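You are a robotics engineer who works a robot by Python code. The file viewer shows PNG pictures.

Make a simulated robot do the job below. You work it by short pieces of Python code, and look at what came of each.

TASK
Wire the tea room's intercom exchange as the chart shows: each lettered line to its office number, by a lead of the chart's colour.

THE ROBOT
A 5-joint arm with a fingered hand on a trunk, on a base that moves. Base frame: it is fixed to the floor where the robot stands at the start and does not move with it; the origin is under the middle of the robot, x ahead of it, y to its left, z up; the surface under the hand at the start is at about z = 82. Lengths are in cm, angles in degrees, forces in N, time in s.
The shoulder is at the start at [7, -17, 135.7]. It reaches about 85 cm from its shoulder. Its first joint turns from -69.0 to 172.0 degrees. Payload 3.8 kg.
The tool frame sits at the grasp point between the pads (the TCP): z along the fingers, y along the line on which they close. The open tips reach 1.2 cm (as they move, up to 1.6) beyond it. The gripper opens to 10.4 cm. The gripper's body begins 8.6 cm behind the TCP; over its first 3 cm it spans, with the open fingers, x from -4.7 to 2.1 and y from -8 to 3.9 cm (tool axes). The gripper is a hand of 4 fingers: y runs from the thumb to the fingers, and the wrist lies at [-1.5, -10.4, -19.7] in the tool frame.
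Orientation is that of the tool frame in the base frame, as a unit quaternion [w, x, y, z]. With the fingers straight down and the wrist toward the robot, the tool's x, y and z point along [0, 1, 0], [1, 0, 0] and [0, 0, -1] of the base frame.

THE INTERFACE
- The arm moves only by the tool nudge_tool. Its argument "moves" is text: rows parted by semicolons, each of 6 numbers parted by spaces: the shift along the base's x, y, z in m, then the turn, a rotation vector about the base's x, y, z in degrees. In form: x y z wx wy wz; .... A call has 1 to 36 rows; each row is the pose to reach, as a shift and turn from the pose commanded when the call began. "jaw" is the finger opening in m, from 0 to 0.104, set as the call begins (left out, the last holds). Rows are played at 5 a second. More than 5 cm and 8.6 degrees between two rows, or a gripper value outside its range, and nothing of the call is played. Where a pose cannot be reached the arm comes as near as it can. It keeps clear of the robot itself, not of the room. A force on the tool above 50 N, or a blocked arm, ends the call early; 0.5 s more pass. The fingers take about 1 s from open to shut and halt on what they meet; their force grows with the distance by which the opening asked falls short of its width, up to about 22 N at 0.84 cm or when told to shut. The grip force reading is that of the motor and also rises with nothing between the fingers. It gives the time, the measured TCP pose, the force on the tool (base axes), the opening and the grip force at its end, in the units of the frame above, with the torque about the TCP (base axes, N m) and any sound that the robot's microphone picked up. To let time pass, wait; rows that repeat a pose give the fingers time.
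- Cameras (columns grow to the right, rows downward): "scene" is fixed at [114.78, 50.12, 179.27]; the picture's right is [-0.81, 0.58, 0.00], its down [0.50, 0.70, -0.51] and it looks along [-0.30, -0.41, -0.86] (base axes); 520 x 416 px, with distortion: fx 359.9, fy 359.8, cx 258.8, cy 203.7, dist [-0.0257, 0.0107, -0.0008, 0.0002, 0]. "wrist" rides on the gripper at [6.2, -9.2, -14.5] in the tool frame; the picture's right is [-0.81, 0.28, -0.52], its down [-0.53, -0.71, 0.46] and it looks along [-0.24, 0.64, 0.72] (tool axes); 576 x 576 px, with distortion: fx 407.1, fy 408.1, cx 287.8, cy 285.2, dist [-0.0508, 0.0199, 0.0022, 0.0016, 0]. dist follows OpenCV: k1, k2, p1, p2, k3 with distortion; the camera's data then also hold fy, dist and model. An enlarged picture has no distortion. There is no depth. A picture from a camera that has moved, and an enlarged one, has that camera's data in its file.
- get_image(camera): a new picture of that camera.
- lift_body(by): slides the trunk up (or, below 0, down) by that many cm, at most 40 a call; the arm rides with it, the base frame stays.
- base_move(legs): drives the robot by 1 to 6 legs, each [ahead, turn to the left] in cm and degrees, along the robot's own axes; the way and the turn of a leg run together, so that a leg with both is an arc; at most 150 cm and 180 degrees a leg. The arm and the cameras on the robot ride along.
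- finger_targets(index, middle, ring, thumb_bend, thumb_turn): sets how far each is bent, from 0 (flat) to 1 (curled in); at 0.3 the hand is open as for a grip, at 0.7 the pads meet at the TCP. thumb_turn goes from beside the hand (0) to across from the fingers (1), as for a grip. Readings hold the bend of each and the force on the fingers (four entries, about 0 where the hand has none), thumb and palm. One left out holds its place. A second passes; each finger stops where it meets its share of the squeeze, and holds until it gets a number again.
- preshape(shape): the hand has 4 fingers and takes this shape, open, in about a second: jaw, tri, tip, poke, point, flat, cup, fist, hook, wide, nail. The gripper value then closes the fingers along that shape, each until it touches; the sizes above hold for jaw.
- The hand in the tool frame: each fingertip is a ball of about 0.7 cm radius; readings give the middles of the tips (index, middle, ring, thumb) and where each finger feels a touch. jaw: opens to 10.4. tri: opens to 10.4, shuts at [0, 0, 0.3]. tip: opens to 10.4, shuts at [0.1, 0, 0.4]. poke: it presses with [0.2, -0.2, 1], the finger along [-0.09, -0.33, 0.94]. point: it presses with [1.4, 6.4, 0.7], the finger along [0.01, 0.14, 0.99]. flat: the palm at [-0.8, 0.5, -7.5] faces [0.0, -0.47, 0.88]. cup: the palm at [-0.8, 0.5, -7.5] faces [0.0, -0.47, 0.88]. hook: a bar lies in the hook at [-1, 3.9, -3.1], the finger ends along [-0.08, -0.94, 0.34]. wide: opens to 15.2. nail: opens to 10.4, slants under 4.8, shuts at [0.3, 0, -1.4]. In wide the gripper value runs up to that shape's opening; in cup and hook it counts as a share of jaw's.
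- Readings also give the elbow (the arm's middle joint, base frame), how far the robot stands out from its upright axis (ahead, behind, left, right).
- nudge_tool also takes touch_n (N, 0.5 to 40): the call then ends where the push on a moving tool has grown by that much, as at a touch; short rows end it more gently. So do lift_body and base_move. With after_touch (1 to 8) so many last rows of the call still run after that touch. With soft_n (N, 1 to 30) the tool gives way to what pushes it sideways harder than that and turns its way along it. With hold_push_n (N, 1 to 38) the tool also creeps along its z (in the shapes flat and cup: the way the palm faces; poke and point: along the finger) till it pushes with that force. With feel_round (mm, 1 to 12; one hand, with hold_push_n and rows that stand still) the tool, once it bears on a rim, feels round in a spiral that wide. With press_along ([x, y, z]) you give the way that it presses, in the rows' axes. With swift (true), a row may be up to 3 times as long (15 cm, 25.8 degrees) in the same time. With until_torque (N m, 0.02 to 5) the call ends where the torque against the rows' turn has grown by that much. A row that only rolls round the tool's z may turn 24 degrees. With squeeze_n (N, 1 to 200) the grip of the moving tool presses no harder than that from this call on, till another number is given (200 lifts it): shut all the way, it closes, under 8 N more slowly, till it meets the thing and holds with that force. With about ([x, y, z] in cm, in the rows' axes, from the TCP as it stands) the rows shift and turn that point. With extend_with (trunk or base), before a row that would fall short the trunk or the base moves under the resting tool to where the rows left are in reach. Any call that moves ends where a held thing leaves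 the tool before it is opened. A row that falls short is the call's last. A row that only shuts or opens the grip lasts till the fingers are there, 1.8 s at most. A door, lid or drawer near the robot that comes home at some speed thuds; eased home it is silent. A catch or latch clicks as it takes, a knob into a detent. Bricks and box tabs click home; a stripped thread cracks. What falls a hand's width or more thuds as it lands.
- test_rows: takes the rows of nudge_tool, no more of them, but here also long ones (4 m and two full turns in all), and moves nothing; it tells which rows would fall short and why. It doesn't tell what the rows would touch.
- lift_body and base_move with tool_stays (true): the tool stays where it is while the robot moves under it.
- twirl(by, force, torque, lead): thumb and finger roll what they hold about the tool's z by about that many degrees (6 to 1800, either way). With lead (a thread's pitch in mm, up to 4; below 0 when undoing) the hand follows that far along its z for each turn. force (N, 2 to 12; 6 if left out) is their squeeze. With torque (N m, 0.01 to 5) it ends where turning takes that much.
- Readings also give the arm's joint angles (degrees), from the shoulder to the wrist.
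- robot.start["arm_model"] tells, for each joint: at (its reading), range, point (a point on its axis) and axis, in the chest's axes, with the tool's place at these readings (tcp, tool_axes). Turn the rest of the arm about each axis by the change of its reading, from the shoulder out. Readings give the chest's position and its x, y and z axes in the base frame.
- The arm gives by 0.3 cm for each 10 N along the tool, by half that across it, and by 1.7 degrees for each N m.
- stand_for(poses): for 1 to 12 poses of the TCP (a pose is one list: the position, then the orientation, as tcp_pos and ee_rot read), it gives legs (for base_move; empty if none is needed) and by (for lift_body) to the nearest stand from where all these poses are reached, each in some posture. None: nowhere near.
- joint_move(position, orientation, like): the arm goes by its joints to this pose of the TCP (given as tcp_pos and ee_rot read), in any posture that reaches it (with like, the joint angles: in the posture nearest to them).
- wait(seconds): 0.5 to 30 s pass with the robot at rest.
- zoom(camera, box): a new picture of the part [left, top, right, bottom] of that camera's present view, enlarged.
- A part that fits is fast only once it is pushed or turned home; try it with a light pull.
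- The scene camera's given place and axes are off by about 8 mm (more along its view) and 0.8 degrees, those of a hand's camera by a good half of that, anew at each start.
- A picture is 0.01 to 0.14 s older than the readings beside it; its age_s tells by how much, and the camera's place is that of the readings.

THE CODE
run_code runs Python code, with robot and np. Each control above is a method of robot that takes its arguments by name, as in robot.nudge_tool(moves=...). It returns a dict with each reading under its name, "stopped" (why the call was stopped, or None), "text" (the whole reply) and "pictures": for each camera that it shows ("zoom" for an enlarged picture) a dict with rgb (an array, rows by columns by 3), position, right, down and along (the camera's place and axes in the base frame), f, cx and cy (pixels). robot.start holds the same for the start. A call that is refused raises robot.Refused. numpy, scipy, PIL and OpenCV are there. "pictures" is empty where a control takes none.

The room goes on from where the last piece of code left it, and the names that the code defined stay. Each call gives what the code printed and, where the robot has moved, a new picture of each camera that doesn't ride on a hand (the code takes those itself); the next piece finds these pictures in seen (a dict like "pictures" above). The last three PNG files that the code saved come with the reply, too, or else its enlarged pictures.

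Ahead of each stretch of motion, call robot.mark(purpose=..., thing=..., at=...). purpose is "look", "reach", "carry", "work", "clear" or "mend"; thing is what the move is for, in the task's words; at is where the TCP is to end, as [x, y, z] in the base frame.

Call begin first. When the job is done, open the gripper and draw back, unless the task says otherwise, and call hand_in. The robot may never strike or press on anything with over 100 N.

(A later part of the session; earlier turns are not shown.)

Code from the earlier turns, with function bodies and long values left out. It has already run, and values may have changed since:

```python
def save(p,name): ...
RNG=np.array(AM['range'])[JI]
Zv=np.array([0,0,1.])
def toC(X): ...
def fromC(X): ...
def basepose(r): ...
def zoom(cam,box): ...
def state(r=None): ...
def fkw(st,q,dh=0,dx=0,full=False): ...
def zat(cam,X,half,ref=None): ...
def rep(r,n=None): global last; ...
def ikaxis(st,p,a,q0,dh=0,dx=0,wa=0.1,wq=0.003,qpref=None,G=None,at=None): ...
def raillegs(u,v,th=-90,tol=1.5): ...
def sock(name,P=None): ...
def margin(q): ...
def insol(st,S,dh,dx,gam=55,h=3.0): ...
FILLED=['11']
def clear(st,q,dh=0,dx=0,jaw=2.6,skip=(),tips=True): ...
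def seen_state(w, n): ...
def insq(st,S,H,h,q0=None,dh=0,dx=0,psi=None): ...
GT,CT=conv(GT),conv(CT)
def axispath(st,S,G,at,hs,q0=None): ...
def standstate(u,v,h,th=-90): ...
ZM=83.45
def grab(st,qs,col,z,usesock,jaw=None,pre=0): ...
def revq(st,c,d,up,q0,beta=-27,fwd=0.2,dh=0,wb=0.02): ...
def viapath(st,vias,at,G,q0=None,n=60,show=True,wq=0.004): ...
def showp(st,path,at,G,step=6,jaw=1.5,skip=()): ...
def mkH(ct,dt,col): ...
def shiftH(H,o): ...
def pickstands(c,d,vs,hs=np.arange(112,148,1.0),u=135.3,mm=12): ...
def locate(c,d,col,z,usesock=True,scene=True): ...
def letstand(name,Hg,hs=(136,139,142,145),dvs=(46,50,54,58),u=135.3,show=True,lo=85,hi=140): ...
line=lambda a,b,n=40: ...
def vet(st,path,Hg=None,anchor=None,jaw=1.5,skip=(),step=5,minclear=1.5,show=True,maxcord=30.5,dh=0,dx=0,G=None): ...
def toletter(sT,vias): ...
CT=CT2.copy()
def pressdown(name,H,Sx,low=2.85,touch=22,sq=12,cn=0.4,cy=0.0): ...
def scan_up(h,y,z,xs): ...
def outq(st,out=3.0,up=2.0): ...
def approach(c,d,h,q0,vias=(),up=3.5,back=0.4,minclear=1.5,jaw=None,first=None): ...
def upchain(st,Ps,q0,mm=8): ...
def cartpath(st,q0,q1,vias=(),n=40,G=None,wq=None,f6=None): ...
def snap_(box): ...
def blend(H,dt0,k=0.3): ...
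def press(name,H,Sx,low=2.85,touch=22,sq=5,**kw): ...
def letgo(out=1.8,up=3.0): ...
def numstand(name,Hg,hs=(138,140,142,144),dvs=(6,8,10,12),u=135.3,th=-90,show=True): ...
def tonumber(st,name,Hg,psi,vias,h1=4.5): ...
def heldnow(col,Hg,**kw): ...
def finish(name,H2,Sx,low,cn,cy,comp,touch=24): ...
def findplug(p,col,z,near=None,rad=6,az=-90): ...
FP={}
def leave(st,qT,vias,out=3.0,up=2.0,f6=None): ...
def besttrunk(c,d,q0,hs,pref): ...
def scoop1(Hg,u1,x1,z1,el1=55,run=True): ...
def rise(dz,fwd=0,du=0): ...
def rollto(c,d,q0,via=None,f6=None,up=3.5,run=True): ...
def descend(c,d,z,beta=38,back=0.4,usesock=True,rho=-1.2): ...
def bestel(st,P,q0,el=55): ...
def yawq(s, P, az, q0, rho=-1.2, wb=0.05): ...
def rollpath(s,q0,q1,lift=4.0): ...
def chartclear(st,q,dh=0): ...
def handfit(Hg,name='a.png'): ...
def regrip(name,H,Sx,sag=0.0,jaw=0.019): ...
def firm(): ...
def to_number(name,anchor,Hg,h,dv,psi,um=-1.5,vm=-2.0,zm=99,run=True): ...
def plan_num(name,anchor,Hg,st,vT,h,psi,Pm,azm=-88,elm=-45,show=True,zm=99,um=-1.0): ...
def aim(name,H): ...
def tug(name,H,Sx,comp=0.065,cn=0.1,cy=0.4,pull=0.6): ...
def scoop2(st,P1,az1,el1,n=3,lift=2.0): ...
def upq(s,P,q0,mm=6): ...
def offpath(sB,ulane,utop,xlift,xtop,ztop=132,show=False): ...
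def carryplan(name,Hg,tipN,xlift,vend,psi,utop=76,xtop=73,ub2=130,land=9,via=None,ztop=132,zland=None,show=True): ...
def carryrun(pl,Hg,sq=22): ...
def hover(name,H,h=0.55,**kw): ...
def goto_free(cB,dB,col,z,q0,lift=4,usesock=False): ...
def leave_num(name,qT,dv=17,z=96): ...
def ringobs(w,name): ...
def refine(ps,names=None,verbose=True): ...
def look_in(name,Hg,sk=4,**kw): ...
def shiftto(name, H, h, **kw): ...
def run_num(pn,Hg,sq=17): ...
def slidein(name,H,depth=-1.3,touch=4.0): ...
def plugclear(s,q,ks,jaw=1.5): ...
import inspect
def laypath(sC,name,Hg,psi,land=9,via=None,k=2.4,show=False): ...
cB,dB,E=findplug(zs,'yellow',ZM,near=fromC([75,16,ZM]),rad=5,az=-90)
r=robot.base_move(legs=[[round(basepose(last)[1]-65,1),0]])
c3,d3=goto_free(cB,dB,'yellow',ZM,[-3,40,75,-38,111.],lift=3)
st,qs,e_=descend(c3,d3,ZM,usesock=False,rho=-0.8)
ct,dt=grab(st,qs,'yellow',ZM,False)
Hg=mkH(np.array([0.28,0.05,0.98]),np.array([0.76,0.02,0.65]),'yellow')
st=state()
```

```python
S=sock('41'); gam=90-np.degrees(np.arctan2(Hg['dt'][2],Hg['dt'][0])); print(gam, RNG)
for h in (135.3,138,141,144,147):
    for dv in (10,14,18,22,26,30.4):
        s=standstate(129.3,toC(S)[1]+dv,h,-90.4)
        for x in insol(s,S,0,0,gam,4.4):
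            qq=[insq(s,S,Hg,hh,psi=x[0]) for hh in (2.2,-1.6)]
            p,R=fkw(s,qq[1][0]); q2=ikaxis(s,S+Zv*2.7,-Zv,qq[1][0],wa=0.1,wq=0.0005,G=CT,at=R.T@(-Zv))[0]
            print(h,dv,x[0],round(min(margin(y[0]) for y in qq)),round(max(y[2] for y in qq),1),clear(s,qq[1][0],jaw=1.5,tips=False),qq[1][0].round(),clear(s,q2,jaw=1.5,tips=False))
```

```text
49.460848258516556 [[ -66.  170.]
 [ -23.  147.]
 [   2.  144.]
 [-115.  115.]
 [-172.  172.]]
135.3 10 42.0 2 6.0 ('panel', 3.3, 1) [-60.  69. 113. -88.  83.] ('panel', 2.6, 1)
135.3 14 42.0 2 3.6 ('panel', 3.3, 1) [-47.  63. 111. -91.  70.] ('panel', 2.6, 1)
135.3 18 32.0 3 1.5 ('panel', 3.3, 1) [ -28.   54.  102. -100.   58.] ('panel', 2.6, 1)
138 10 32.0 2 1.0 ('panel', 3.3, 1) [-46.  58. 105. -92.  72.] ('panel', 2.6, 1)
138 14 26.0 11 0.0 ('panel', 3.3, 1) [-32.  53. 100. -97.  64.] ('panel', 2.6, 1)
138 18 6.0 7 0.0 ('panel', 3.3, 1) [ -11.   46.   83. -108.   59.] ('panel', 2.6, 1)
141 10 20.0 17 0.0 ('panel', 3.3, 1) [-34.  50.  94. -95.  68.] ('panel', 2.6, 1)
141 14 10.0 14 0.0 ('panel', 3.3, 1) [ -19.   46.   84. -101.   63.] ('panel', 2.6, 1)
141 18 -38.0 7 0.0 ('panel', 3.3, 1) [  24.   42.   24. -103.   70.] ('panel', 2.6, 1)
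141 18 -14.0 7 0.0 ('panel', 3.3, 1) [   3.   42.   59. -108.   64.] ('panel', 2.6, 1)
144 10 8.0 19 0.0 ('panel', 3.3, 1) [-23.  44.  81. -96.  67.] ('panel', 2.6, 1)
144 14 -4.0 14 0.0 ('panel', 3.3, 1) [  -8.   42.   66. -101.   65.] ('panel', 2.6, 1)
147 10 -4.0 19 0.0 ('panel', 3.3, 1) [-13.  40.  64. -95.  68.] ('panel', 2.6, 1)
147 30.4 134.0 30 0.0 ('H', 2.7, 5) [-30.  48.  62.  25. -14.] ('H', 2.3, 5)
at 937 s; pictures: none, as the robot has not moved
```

```python
import linecache,re
ks=sorted([k for k in linecache.cache if re.match(r'code\d+$',k)],key=lambda k:int(k[4:]))
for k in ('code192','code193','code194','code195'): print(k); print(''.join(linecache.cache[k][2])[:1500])
for h in (137,138,139,140,141):
    for dv in (14,15,16,17,18,19):
        s=standstate(129.3,toC(S)[1]+dv,h,-90.4)
        for x in insol(s,S,0,0,gam,4.4):
            if not -15<x[0]<40: continue
            qq=[insq(s,S,Hg,hh,psi=x[0]) for hh in (2.2,-1.6)]
            print(h,dv,x[0],round(min(margin(y[0]) for y in qq)),round(max(y[2] for y in qq),1),qq[0][0].round(),qq[1][0].round())
```

```text
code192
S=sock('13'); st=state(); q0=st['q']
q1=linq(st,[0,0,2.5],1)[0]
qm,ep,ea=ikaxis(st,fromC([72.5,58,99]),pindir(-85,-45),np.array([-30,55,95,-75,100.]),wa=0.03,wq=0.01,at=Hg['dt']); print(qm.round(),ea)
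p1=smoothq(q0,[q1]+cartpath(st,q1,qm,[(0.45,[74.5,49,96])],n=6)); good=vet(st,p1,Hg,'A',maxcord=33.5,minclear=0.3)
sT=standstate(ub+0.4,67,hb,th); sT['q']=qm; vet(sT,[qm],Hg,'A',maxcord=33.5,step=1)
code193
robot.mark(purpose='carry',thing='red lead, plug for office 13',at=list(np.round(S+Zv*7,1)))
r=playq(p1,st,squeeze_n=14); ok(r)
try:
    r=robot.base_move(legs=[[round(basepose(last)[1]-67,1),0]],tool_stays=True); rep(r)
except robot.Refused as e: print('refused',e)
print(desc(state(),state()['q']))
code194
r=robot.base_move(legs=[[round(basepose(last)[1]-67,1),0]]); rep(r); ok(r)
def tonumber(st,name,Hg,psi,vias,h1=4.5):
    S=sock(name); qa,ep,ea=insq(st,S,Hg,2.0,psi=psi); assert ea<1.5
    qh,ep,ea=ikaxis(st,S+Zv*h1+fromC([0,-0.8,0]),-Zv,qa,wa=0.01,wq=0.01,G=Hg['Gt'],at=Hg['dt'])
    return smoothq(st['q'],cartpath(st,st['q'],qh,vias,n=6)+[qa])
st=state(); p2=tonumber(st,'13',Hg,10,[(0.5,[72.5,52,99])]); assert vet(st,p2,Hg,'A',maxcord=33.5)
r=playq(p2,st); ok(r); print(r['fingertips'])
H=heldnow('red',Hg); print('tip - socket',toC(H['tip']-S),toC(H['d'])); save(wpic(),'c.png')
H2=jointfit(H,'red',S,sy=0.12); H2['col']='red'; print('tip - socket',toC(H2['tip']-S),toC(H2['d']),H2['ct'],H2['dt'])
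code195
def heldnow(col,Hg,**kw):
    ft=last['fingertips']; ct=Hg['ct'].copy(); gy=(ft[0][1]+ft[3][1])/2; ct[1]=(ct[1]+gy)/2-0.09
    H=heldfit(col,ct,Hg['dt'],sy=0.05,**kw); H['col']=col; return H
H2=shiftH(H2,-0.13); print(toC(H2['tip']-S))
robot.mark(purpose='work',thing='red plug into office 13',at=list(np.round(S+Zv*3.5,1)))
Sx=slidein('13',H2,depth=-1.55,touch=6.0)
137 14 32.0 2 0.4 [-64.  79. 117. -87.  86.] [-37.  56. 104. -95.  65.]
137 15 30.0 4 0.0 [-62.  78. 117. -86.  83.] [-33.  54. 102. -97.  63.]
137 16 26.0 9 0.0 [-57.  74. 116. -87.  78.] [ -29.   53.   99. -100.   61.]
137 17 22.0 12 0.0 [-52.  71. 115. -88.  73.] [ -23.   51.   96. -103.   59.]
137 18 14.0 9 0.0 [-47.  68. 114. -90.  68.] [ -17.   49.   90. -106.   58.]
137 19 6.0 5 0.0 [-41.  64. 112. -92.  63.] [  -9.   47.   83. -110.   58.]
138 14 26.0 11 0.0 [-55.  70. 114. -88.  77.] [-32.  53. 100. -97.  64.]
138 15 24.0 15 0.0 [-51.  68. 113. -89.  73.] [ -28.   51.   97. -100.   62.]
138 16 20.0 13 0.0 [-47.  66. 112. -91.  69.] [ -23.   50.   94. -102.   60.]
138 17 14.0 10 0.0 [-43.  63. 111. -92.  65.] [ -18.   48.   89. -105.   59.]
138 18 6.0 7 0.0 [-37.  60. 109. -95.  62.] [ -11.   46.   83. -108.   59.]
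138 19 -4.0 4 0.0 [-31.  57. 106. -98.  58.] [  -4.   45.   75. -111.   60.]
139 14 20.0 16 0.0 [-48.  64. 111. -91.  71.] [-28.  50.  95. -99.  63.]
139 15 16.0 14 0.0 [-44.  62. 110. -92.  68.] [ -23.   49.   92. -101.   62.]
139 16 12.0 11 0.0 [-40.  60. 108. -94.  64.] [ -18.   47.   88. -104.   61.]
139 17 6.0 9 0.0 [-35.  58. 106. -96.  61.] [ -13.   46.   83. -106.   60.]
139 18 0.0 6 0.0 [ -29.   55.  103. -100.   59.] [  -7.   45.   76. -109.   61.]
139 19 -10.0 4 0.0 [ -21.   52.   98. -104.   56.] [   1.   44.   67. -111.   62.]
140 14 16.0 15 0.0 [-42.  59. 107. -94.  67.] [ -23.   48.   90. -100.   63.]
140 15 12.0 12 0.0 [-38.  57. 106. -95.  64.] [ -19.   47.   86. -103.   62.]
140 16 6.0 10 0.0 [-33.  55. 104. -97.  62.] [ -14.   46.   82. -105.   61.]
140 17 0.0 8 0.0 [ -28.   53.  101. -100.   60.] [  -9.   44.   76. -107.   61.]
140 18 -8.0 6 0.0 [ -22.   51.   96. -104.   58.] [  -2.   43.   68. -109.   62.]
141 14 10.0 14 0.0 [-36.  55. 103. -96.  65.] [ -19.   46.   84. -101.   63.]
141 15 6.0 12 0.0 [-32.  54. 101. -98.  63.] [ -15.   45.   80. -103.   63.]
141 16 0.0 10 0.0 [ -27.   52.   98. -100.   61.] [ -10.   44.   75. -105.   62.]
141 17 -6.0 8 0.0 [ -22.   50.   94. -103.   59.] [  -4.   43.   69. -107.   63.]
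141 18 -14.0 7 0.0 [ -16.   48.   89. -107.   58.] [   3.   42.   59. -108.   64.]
at 937 s; pictures: none, as the robot has not moved
```

```python
st=state(); pn=plan_num('41','G',Hg,st,50.0,138.6,19,[75,30,96.3],elm=-42,zm=97)
```

```text
[ -7.  43.  80. -43. 106.] [74.5 18.7 88.2] az-81 el-10 ('panel', 3.8, 14) m 59  tip0.6 cord25
    [-11.  47.  88. -53. 104.] [73.8 21.5 90. ] az-81 el-17 ('panel', 4.3, 6) m 55  tip1.7 cord23
    [-16.  51.  95. -62. 102.] [73.8 24.3 91.9] az-82 el-25 ('panel', 4.1, 6) m 49  tip3.1 cord20
    [-20.  55. 103. -71. 100.] [74.2 27.1 94.1] az-83 el-32 ('panel', 6.0, 6) m 41  tip4.7 cord18
    [-24.  59. 110. -81.  98.] [75.  30.  96.3] az-84 el-39 ('panel', 8.1, 6) m 34  tip6.4 cord17
  vet {'cl': 3.6, 'cord': 27.8, 'tip': -0.3, 'dq': 1.2, 'm': 33.5} OK
  vet {'cl': 12.5, 'cord': 30.0, 'tip': 6.4, 'dq': 0.0, 'm': 33.5} OK
    [-28.  62. 111. -82.  95.] [73.5 17.4 96.6] az-85 el-47 ('panel', 11.2, 6) m 33  tip6.1 cord29
    [-32.  65. 111. -84.  91.] [72.1 20.1 96.8] az-86 el-54 ('panel', 9.9, 6) m 31  tip5.9 cord27
    [-36.  67. 111. -86.  87.] [70.9 23.  96.9] az-89 el-63 ('panel', 9.0, 6) m 29  tip5.7 cord26
    [-40.  69. 112. -88.  83.] [70.2 25.9 97. ] az-94 el-71 ('panel', 8.8, 6) m 26  tip5.4 cord24
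    [-43.  69. 113. -91.  78.] [70.2 28.7 96.9] az-102 el-78 ('panel', 8.8, 6) m 23  tip5.2 cord22
    [-44.  68. 113. -94.  72.] [70.4 31.5 96.7] az-124 el-85 ('panel', 8.7, 6) m 21  tip4.9 cord21
    [-45.  65. 114. -96.  67.] [71.2 33.9 96.3] az149 el-87 ('H', 8.4, 7) m 19  tip4.5 cord19
    [-44.  63. 110. -92.  68.] [71.  34.8 93.9] az162 el-90 ('panel', 5.9, 0) m 22  tip2.0 cord17
  vet {'cl': 5.9, 'cord': 29.7, 'tip': 2.0, 'dq': 1.5, 'm': 18.6} OK
at 937 s; pictures: none, as the robot has not moved
```

```python
assert pn['good']; run_num(pn,Hg,sq=17)
H,H2=look_in('41',Hg)
```

```text
[None] t=938.1 stop=None tcpC=[75.5  16.34 87.16] F=[0.1, 0.5, -0.2] M=[-0.03, 0.01, -0.01] w=0.91 g=2.8 q=[ -2.9  39.3  72.6 -34.3 108. ] base=[129.1  65.1 -90.4 138.4]
   ['finger forces: [4.2, 0.1, 0.0, 0.0, 4.1, 0.0]', 'touch: [[0.09, 0.73, 0.43], -, -, [-0.06, -0.86, 0.33]]']
[7] t=940.1 stop=None tcpC=[75.23 30.11 96.82] F=[0.1, 0.4, 0.5] M=[-0.03, -0.02, -0.01] w=0.88 g=7.8 q=[-24.7  59.1 110.6 -80.6  98.2] base=[129.1  65.1 -90.4 138.4]
   ['finger forces: [8.3, 0.1, 0.1, 0.0, 8.4, 0.1]', 'touch: [[0.04, 0.72, 0.27], -, -, [-0.16, -0.76, 0.29]]']
   miss [0.12 0.25 0.  ] [0.23 0.19 0.14]
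[None] t=941.6 stop=None tcpC=[75.17 15.11 96.95] F=[0.1, -0.8, -0.1] M=[-0.06, 0.03, 0.01] w=0.87 g=8.0 q=[-24.7  58.9 110.5 -80.6  98.1] base=[129.2  50.1 -90.4 138.4]
   ['finger forces: [7.7, 0.0, 0.0, 0.0, 7.7, 0.0]', 'touch: [[0.13, 0.64, 0.34], -, -, [0.01, -0.79, 0.35]]']
  vet {'cl': 5.9, 'cord': 29.5, 'tip': 2.0, 'dq': 1.5, 'm': 18.4} OK
[10] t=944.4 stop=None tcpC=[71.35 34.39 94.14] F=[0.0, 0.1, 0.1] M=[0.04, 0.01, 0.01] w=0.87 g=7.7 q=[-44.8  63.  110.4 -92.   67.8] base=[129.1  49.9 -90.4 138.4]
   ['finger forces: [7.7, 0.0, 0.0, 0.1, 7.8, 0.0]', 'touch: [[0.09, 0.59, 0.3], -, -, [-0.07, -0.85, 0.25]]']
   miss [-0.21  0.07 -0.07] [ 0.38 -0.07 -0.03]
[[0.07, 1.13, 0.51], [-0.86, -0.24, -5.95], [-2.44, -0.41, -6.58], [-0.01, -1.43, 0.38]]
  sockets ['32', '41'] rings ['K', '42'] noise [ 0.14  0.06 -0.11  0.14  0.02  0.17] max res 0.031
  scores [94, 93, 93, 93, 93, 42, 40, 34, 28, 27]
  fit: edges [array([28, 20, 15,  5])] cost 3.0 dims 
  in hand [ 0.35 -0.16  0.76] [ 0.67 -0.08  0.74] angle 47.8
  tip - socket [0.17 0.75 2.05] [-0.01  0.17 -0.99]
    -0.35 96 0 [0.24 0.72 2.09] [-0.01  0.17 -0.99] [ 0.38 -0.2   0.68]
    0 95 0 [0.24 0.72 2.08] [-0.01  0.17 -0.99] [ 0.38 -0.2   0.69]
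    0.35 96 0 [0.24 0.73 2.08] [-0.01  0.17 -0.99] [ 0.38 -0.2   0.69]
  tip - socket [0.24 0.73 2.08] [-0.01  0.17 -0.99] [ 0.38 -0.2   0.69] [ 0.67 -0.07  0.74]
at 944 s; pictures: scene, a.png, b.png, c.png
```

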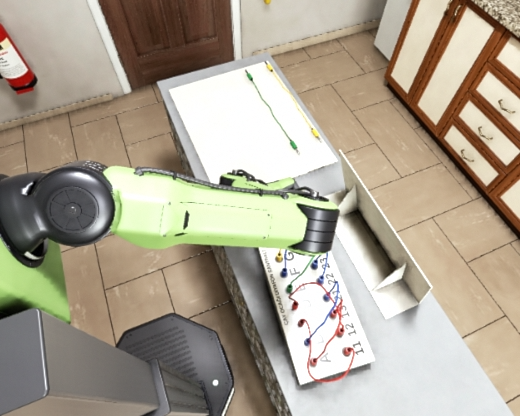

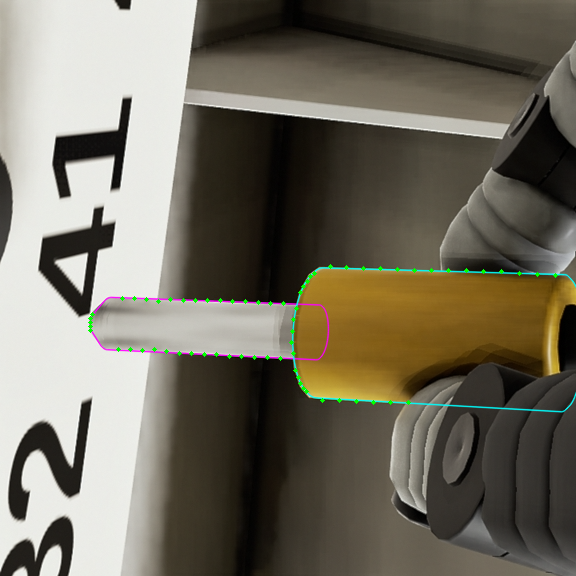

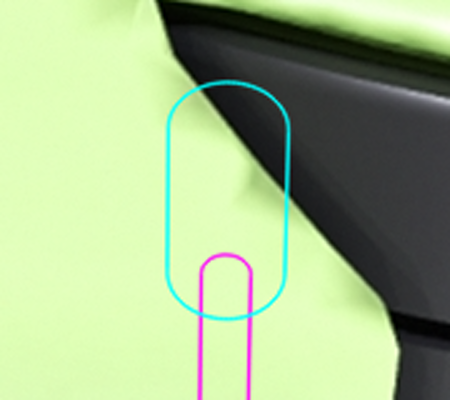

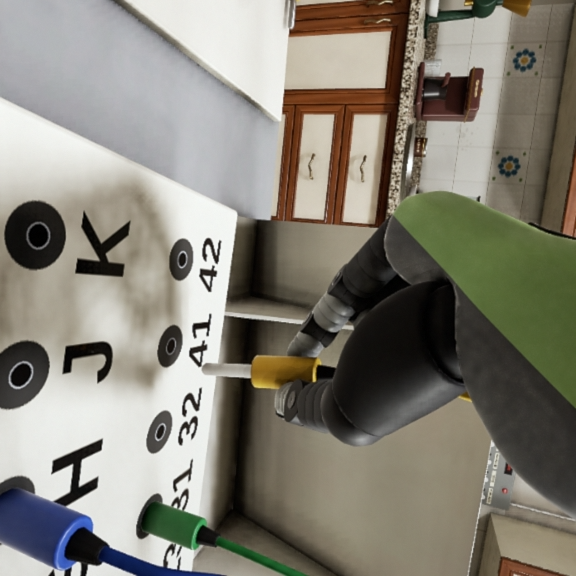

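```python
st=seen_state(H2['w'],H2['n']); S=sock('41')
qs=axispath(st,S,H2['Gt'],H2['dt'],[1.3,0.5,-0.5,-1.3])
for q in qs: 
    p,R=fkw(st,q); print(q.round(),toC(R@H2['dt']).round(3),toC(R[:,2]).round(2),clear(st,q,tips=False))
p,R=fkw(st,qs[-1]); q2=axispath(st,S,CT,R.T@(-Zv),[5.6,4,2.7])
```

```text
  path [-52.  68. 111. -86.  84.] [-37.  56. 102. -93.  75.] err 0.0 margin 14
[-52.  68. 111. -86.  84.] [-0.  0. -1.] [-0.47  0.48 -0.74] ('H', 6.2, 7)
[-47.  63. 109. -88.  80.] [ 0. -0. -1.] [-0.43  0.52 -0.74] ('panel', 5.5, 7)
[-41.  59. 105. -91.  77.] [ 0. -0. -1.] [-0.38  0.55 -0.74] ('panel', 4.5, 7)
[-37.  56. 102. -93.  75.] [ 0. -0. -1.] [-0.34  0.58 -0.74] ('panel', 3.7, 7)
  path [-48.  64. 110. -88.  81.] [-32.  53.  99. -95.  74.] err 0.0 margin 18
at 944 s; pictures: none, as the robot has not moved
```

```python
robot.mark(purpose='work',thing='yellow plug into office 41',at=[round(float(x),1) for x in sock('41')+Zv*3])
H,H2=hover('41',H2,h=0.5); aim('41',H2)
```

```text
path [-52.  68. 111. -86.  84.] [-47.  63. 109. -88.  80.] err 0.0 margin 14
[5] t=945.7 stop=None tcpC=[71.01 34.33 92.69] F=[0.6, -0.6, -0.1] M=[-0.02, -0.03, -0.01] w=0.87 g=7.8 q=[-47.   63.4 109.1 -87.8  80.6] base=[129.1  50.  -90.4 138.4]
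   ['finger forces: [7.7, 0.0, 0.1, 0.0, 7.6, 0.1]', 'touch: [[0.12, 0.57, 0.31], -, -, [-0.03, -0.74, 0.35]]']
   miss [-0.15 -0.17  0.06] [-0.53 -0.15 -0.02]
  sockets ['32'] rings ['J', 'K', '41', '42'] noise [ 0.19  0.2   0.04  0.16 -0.01  0.02] max res 0.025
  scores [96, 91, 90, 90, 90, 90, 44, 39, 30, 28]
  fit: edges [array([28, 20, 15,  5])] cost 2.1 dims 
  in hand [ 0.42 -0.27  0.57] [ 0.62 -0.04  0.78] angle 51.5
  tip - socket [-0.04 -0.03  0.55] [-0.06  0.02 -1.  ]
    -0.35 91 0 [ 0.36 -0.19  0.55] [ 0.03 -0.01 -1.  ] [ 0.42 -0.27  0.56]
    0 97 0 [-0.02 -0.04  0.57] [-0.06  0.02 -1.  ] [ 0.43 -0.29  0.54]
    0.35 96 0 [-0.12  0.01  0.58] [-0.09  0.04 -1.  ] [ 0.44 -0.3   0.52]
  tip - socket [-0.02 -0.04  0.57] [-0.07  0.02 -1.  ] [ 0.43 -0.29  0.54] [ 0.62 -0.04  0.78]
at 946 s; pictures: scene, a.png, b.png, c.png
```

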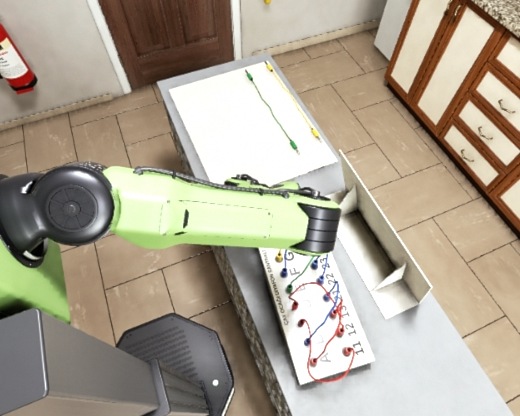

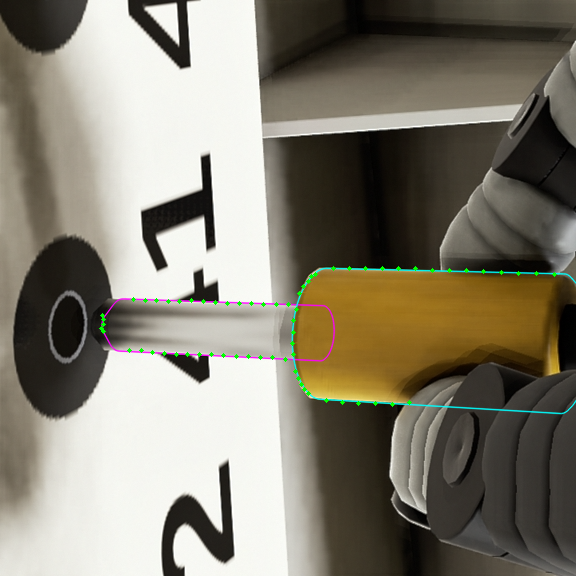

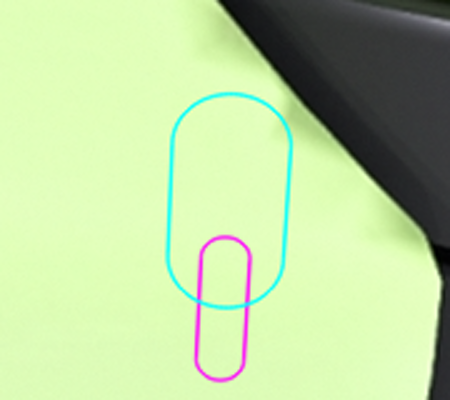

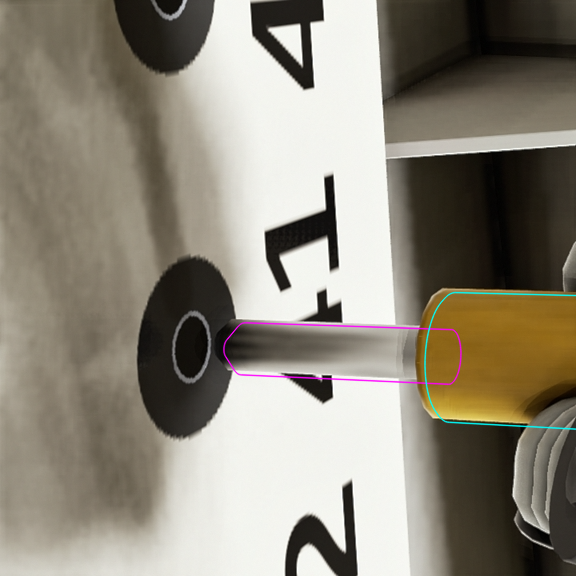

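```python
Hn=mkH(np.array([0.38,-0.2,0.69]),np.array([0.67,-0.06,0.74]),'yellow')
H,H2=look_in('41',Hn,tip=(91,324)); aim('41',H2)
z2=zoom('wrist',[170,330,250,410]); save(z2,'b.png')
```

```text
sockets ['32'] rings ['J', 'K', '41', '42'] noise [ 0.19  0.2   0.04  0.16 -0.01  0.02] max res 0.025
  scores [93, 93, 93, 93, 93, 51, 46, 44, 35, 29]
  fit: edges [array([28, 20, 15,  5])] cost 3.3 dims 
  in hand [ 0.42 -0.27  0.56] [ 0.66 -0.07  0.75] angle 48.9
  tip - socket [ 0.19 -0.12  0.55] [-0.01  0.   -1.  ]
    -0.35 94 0 [ 0.2  -0.13  0.56] [-0.01  0.   -1.  ] [ 0.42 -0.28  0.54]
    0 94 0 [ 0.2  -0.13  0.56] [-0.01  0.   -1.  ] [ 0.42 -0.29  0.54]
    0.35 94 0 [ 0.2  -0.12  0.56] [-0.01  0.   -1.  ] [ 0.42 -0.28  0.55]
  tip - socket [ 0.2  -0.12  0.56] [-0.01  0.   -1.  ] [ 0.42 -0.28  0.55] [ 0.66 -0.07  0.75]
at 946 s; pictures: a.png, c.png, b.png
```

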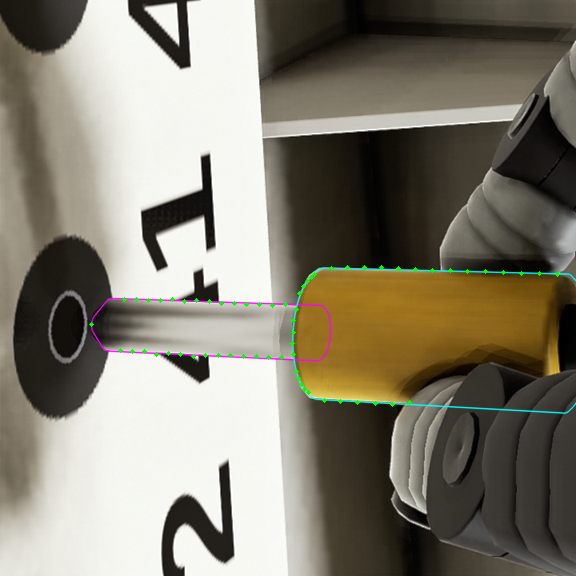

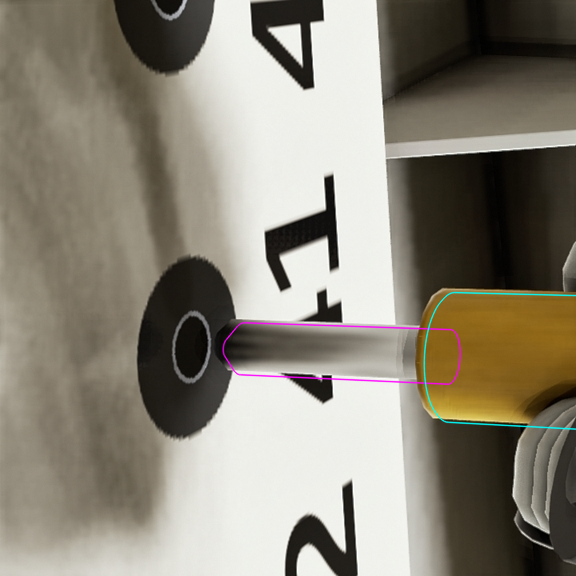

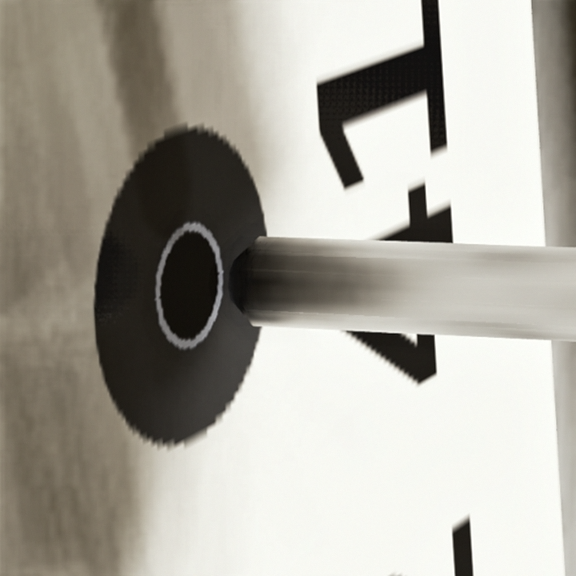

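```python
Sx=slidein('41',H2)
```

```text
path [-51.  66. 110. -84.  83.] [-40.  58. 104. -89.  77.] err 0.0 margin 15
[9] t=948.0 stop=None tcpC=[70.91 34.55 90.91] F=[0.7, 0.3, 3.7] M=[0.03, -0.01, 0.05] w=0.8 g=15.1 q=[-40.3  57.8 104.  -89.2  76.5] base=[129.2  50.  -90.4 138.5]
   ['finger forces: [10.6, 0.0, 0.0, 0.2, 10.8, 0.1]', 'touch: [[0.09, 0.63, 0.33], -, -, [-0.17, -0.79, 0.31]]']
[[0.11, 1.04, 0.34], [-0.86, -0.24, -5.95], [-2.44, -0.41, -6.58], [-0.24, -1.21, 0.25]]
  sockets ['32', 'K'] rings ['J', '42'] noise [ 0.15  0.1   0.06  0.13  0.01 -0.03] max res 0.023
  gap 1.9 pinch - socket [-0.26 -0.12  3.71]
at 948 s; pictures: scene, a.png
```

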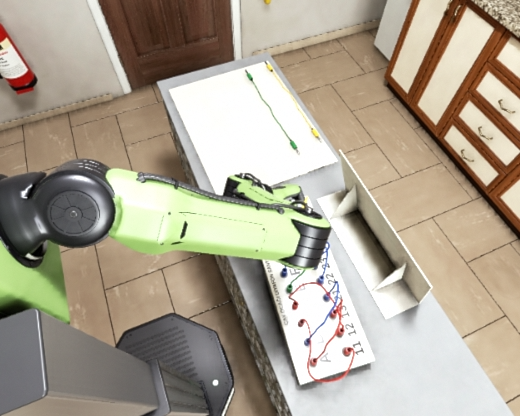

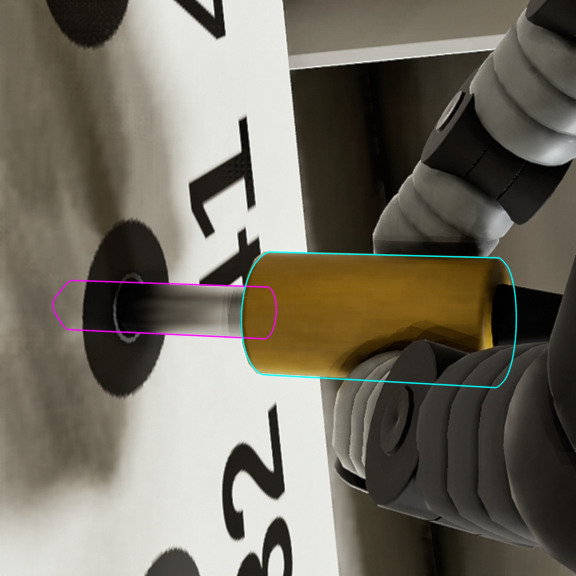

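```python
Sx=finish('41',H2,Sx,2.7,0.1,0.1,0.04)
```

```text
path [-46.  62. 108. -87.  80.] [-53.  68. 111. -85.  85.] err 0.0 margin 13
[5] t=950.0 stop=None tcpC=[71.04 34.54 92.97] F=[0.0, 0.7, -0.5] M=[-0.01, -0.01, -0.01] w=1.82 g=0.1 q=[-52.5  67.7 110.9 -84.6  85. ] base=[129.1  49.8 -90.4 138.4]
   ['finger forces: [0.0, 0.0, 0.0, 0.0, 0.1, 0.1]']
   miss [-0.28 -0.15 -0.08] [-0.13  0.1  -0.35]
  sockets ['32'] rings ['J', 'K', '42'] noise [ 0.13  0.15  0.04  0.12 -0.01  0.07] max res 0.013
  gap 1.78 pinch - socket [-0.08 -0.    5.7 ]
  path [-51.  66. 110. -85.  84.] [-51.  66. 110. -85.  84.] err 0.0 margin 15
[6] t=951.7 stop=None tcpC=[71.18 34.58 92.68] F=[-0.7, -0.7, 0.6] M=[0.0, 0.05, 0.0] w=0.0 g=5.2 q=[-51.2  66.5 110.5 -85.1  83.9] base=[129.1  49.8 -90.4 138.4]
   ['mean force: [-0.42, -0.08, 1.3]', 'finger forces: [7.0, 0.0, 0.1, 0.1, 5.8, 0.0]', 'touch: [[0.19, 0.32, 0.49], -, -, [0.17, -0.47, 0.43]]']
   miss [-0.13 -0.1  -0.08] [-0.23 -0.04  0.17]
[[0.17, 0.72, 0.48], [-0.88, -0.28, -5.43], [-2.53, -0.58, -6.29], [0.05, -0.86, 0.35]]
[12] t=954.4 stop=None tcpC=[71.47 34.49 90.55] F=[-4.3, 0.8, 20.9] M=[0.06, 0.14, 0.03] w=0.0 g=4.5 q=[-35.1  54.3 101.2 -93.4  74.7] base=[129.4  50.  -90.4 138.5]
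   ['finger forces: [19.4, 0.0, 0.0, 0.0, 5.7, 0.0]', 'touch: [[0.18, 0.7, 0.71], -, -, [-0.09, -0.18, 0.31]]', 'heard: snap']
   miss [ 0.04 -0.14  0.6 ] [ 0.2   0.51 -0.11]
[[0.12, 0.91, 0.55], [-0.84, -0.2, -5.69], [-2.47, -0.51, -6.39], [-0.35, -0.67, 0.29]]
  sockets ['32', 'J', 'K'] rings ['42'] noise [ 0.07  0.1   0.   -0.01 -0.15  0.18] max res 0.02
  gap 0.14 pinch - socket [ 0.19 -0.08  3.36]
  force back,y -2.8 3.5 offset back,y 0.19 -0.1
at 954 s; pictures: scene, a.png
```

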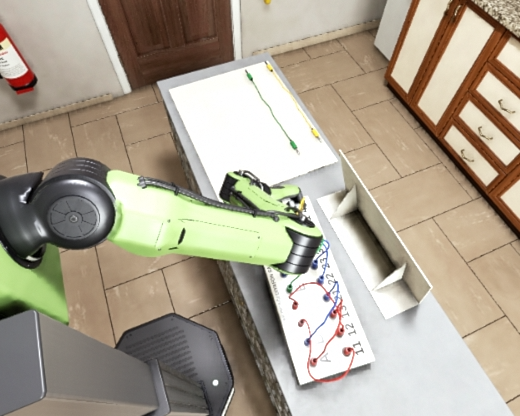

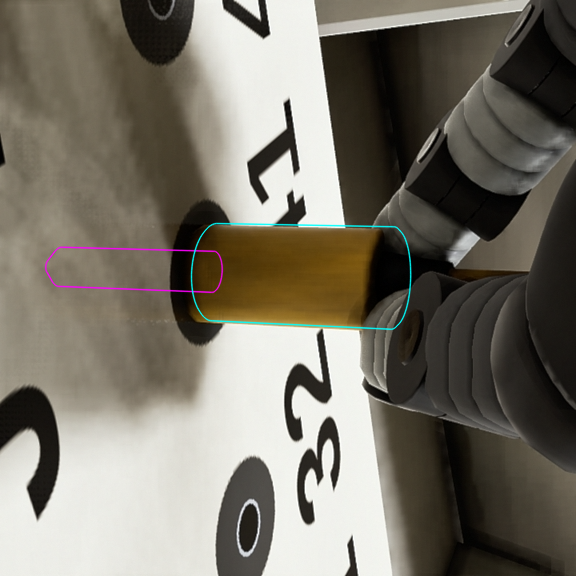

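```python
Sx=tug('41',H2,Sx,comp=0.045,cn=0.1,cy=0.1)
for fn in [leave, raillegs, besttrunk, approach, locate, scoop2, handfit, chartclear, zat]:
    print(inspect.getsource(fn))
print(FP[2], FP[0])
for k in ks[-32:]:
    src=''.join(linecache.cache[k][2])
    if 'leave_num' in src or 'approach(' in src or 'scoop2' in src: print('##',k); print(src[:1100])
```

```text
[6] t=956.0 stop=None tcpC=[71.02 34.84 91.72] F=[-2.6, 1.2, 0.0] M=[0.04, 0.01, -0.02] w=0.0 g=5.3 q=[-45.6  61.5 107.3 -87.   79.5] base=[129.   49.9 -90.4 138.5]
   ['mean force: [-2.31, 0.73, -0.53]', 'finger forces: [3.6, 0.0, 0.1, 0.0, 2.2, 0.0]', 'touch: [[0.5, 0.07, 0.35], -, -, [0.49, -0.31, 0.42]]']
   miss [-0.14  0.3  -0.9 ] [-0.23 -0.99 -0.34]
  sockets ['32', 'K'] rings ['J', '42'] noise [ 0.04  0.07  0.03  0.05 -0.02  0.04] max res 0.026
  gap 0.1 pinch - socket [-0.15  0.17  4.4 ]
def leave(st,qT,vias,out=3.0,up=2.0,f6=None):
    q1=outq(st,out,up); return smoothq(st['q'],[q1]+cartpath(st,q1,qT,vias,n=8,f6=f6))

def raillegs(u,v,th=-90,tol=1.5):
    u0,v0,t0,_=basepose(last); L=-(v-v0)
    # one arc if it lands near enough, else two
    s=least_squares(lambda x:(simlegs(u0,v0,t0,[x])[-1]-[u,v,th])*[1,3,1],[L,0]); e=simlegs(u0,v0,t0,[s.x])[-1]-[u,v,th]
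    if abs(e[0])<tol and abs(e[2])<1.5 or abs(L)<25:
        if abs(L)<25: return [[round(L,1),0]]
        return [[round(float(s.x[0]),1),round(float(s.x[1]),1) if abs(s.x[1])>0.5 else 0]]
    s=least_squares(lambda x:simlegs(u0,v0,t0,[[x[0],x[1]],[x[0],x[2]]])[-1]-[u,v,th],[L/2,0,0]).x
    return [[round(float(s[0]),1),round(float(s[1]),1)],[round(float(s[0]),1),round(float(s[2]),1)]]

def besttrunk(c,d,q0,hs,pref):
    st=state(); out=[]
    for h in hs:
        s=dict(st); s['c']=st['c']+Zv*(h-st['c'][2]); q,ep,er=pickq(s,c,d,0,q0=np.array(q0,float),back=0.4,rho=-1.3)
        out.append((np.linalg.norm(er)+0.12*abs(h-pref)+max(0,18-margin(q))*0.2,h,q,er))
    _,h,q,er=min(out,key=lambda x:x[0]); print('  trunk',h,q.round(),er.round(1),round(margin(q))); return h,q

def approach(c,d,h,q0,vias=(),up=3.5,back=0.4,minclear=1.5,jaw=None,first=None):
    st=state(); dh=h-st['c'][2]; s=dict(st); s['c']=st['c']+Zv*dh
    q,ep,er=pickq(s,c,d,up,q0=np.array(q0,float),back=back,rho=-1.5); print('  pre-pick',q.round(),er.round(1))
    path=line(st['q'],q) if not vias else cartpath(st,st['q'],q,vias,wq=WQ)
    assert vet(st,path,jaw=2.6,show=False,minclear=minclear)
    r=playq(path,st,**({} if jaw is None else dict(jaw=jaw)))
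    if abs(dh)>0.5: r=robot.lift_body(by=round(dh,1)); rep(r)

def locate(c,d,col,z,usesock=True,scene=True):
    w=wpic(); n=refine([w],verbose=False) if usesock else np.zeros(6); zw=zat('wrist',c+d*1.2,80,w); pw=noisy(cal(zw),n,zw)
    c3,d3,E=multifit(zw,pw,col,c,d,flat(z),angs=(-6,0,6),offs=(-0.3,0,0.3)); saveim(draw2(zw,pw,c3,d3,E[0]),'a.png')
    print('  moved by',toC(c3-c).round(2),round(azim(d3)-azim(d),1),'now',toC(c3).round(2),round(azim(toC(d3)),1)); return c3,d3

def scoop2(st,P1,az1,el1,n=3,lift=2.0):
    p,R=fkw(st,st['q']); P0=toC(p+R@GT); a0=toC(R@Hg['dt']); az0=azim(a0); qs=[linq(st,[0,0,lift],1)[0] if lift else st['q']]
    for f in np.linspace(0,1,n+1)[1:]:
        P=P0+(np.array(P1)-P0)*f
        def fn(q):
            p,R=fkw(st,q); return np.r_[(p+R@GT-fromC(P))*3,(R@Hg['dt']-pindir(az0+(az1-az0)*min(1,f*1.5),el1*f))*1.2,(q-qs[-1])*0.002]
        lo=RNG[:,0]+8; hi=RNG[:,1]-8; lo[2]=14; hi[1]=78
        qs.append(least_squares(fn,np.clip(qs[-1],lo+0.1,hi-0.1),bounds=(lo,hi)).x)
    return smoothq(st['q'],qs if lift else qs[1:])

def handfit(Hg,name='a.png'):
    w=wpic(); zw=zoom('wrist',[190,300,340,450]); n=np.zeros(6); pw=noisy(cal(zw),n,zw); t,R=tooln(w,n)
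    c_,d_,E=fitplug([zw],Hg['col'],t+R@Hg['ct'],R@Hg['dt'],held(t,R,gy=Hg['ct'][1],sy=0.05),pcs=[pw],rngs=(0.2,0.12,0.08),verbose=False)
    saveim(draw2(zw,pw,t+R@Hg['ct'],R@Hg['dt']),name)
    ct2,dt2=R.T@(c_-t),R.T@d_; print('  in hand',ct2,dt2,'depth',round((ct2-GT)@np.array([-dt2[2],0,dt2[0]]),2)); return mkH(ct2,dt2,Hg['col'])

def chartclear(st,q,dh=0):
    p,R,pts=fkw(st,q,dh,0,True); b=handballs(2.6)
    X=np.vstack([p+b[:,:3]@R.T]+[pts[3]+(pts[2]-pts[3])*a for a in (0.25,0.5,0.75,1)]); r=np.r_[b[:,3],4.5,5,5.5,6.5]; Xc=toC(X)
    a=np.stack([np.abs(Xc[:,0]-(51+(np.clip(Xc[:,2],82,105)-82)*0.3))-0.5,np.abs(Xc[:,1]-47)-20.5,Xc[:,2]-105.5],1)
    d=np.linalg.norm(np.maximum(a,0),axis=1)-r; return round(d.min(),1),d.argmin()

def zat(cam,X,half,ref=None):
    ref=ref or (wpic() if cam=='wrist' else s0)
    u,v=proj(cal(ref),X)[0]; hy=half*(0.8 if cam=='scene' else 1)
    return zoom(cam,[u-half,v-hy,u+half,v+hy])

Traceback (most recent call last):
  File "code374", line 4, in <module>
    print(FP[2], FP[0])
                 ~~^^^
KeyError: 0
at 956 s; pictures: scene, b.png
```

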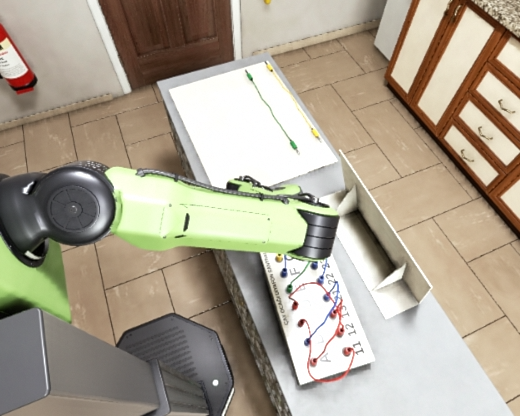

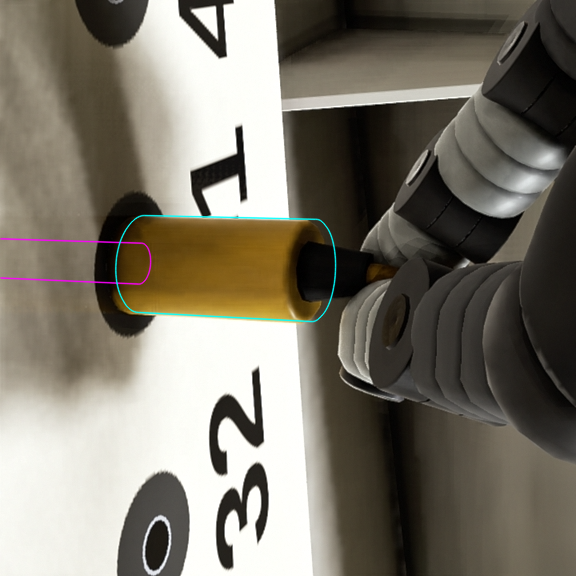

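```python
FILLED.append('41')
ks=sorted([k for k in linecache.cache if re.match(r'code\d+$',k)],key=lambda k:int(k[4:]))
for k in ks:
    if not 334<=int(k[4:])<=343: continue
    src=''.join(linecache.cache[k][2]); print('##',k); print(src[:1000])
zs=zoom('scene',[225,50,305,114]); save(zs,'a.png')
cF,dF,E=findplug(zs,'green',ZM,near=fromC([59,-32.1,ZM]),rad=4,az=-90)
pickstands(cF,dF,[-2,0,2,4,6,8],u=129.3)
```

```text
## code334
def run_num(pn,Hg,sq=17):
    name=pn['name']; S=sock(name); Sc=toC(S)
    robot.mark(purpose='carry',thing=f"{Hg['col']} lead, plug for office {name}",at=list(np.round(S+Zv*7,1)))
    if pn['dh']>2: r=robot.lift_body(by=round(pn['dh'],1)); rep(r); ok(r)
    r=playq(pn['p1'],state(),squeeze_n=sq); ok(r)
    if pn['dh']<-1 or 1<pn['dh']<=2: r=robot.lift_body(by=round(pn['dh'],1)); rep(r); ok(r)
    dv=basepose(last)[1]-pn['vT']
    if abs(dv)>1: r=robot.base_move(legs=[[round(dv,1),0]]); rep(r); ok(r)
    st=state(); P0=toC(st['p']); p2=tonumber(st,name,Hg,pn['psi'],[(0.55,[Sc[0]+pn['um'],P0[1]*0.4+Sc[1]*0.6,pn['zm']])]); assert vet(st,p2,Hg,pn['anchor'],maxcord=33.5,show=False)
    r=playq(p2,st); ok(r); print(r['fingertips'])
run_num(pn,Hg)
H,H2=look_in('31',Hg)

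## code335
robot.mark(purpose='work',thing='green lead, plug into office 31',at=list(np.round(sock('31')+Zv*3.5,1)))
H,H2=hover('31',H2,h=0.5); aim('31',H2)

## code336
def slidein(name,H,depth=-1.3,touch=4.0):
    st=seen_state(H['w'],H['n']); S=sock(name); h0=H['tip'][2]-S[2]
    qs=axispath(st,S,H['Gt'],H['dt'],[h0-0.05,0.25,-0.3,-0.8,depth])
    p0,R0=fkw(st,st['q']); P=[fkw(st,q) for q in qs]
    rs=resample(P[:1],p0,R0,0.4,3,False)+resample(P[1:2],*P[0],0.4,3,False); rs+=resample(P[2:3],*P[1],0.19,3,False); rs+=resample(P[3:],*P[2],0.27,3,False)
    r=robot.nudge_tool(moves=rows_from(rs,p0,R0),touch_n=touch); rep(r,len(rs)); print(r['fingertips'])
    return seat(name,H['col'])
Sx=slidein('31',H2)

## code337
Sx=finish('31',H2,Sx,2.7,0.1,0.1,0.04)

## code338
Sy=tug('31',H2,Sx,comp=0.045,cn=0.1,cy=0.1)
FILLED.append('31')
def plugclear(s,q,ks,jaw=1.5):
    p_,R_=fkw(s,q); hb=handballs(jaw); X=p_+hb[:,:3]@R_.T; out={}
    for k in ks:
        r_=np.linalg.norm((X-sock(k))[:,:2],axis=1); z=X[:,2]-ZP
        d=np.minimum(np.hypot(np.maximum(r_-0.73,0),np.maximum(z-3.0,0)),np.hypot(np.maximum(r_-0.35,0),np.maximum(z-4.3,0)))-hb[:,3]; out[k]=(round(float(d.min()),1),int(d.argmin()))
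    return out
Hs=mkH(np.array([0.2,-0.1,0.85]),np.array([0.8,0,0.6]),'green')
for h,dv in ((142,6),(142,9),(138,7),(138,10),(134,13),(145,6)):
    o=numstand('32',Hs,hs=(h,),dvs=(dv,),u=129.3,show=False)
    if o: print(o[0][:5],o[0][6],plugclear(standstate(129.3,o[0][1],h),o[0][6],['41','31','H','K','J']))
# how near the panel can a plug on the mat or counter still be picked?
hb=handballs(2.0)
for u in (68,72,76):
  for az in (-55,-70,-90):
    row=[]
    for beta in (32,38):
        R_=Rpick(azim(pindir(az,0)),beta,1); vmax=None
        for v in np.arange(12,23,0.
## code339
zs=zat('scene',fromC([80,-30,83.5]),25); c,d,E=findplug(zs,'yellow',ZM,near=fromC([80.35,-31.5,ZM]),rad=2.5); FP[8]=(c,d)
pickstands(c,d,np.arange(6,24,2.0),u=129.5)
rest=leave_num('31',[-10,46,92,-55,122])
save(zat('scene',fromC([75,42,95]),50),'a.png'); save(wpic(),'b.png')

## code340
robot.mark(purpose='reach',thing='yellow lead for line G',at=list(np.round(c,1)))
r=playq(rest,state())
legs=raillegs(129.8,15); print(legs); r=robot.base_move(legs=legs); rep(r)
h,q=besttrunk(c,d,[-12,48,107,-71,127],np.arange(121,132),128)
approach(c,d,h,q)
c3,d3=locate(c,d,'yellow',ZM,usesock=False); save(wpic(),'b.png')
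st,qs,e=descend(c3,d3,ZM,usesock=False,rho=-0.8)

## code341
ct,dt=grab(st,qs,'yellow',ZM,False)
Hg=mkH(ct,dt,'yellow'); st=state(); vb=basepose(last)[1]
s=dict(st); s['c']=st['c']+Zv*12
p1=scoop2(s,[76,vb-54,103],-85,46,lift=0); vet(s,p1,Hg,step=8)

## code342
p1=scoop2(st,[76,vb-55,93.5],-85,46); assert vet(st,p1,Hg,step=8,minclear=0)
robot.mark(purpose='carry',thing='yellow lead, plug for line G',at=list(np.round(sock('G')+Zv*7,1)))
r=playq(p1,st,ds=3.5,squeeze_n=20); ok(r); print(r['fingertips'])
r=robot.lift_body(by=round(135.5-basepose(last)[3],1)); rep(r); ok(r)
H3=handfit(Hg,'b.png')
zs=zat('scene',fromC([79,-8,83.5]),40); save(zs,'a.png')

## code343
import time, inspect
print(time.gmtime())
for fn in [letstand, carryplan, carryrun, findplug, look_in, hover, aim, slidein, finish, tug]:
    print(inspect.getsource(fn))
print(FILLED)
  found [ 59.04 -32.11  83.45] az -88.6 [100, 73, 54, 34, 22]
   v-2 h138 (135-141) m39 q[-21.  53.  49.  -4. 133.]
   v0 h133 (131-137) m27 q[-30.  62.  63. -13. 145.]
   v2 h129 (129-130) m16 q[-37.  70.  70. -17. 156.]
at 956 s; pictures: a.png
```

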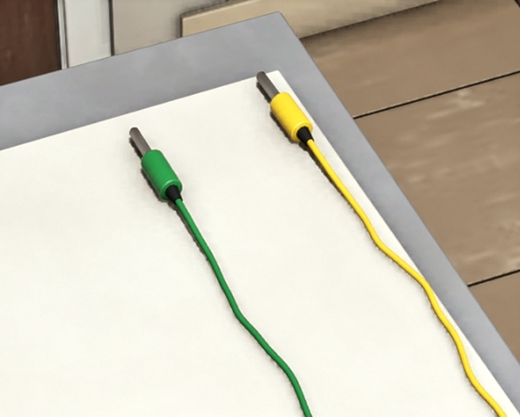

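```python
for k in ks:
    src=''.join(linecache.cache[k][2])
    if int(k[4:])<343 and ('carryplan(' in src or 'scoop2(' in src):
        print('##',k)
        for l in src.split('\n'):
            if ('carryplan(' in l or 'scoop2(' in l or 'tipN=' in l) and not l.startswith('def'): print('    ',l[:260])
zs2=zoom('scene',[255,115,335,179]); cN,dN,E=findplug(zs2,'green',ZM,near=fromC([59,4,ZM]),rad=6,az=90)
pickstands(cF,dF,[-3,-2,-1,0,1],u=129.1)
st=state(); 
for qT in ([-20,52,62,-20,130],[-21,56,60,-12,133]):
    p,R=fkw(st,np.array(qT,float)); print(qT,toC(p+R@GT),clear(st,np.array(qT,float)))
```

```text
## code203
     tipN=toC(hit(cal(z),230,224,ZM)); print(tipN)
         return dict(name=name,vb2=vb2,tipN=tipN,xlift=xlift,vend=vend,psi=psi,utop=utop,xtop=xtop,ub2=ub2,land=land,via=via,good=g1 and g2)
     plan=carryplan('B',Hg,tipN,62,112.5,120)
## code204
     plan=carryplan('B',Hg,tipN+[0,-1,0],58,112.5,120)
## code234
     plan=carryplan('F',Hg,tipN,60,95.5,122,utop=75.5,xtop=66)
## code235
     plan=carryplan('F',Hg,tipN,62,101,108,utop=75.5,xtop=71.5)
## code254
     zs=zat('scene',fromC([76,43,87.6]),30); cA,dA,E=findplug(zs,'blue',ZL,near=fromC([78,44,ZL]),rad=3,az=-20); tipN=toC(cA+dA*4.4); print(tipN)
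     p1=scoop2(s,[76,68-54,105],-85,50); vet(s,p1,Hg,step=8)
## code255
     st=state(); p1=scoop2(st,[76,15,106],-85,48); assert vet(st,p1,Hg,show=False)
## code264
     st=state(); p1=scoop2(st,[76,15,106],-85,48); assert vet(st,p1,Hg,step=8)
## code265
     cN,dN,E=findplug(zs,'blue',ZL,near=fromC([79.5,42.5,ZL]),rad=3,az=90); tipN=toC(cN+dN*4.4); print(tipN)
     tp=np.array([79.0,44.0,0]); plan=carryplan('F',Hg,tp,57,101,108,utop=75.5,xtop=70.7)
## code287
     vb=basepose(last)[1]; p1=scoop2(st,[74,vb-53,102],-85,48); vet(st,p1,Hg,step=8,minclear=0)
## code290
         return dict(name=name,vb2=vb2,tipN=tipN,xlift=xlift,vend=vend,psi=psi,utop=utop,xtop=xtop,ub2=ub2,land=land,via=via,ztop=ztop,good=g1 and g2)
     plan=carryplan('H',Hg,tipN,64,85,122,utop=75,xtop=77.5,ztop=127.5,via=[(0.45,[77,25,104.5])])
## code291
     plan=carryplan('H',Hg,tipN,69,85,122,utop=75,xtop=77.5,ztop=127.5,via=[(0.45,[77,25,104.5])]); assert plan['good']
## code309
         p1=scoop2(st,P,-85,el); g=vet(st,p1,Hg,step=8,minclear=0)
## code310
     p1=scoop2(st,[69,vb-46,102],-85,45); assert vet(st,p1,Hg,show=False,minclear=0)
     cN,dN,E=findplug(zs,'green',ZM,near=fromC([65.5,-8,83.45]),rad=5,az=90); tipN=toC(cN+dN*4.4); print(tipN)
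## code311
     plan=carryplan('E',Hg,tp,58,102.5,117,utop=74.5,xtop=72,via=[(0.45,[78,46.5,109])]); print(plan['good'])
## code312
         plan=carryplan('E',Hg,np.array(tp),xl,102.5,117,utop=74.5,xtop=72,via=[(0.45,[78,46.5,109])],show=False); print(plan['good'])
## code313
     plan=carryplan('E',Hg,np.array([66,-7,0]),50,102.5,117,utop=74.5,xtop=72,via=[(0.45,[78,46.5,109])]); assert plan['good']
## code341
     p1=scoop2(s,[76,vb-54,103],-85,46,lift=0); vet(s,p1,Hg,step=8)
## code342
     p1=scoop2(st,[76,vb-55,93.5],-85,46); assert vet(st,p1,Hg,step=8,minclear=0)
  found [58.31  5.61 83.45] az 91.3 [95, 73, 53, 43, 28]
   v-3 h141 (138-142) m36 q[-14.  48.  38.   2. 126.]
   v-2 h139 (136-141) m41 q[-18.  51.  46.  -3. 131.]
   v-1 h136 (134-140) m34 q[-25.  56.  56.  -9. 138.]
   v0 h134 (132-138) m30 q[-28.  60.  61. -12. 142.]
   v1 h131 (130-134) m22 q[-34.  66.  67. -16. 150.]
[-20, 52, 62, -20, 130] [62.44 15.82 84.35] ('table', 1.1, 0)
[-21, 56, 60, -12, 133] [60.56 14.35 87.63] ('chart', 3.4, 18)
at 956 s; pictures: 1452_zoom.png
```

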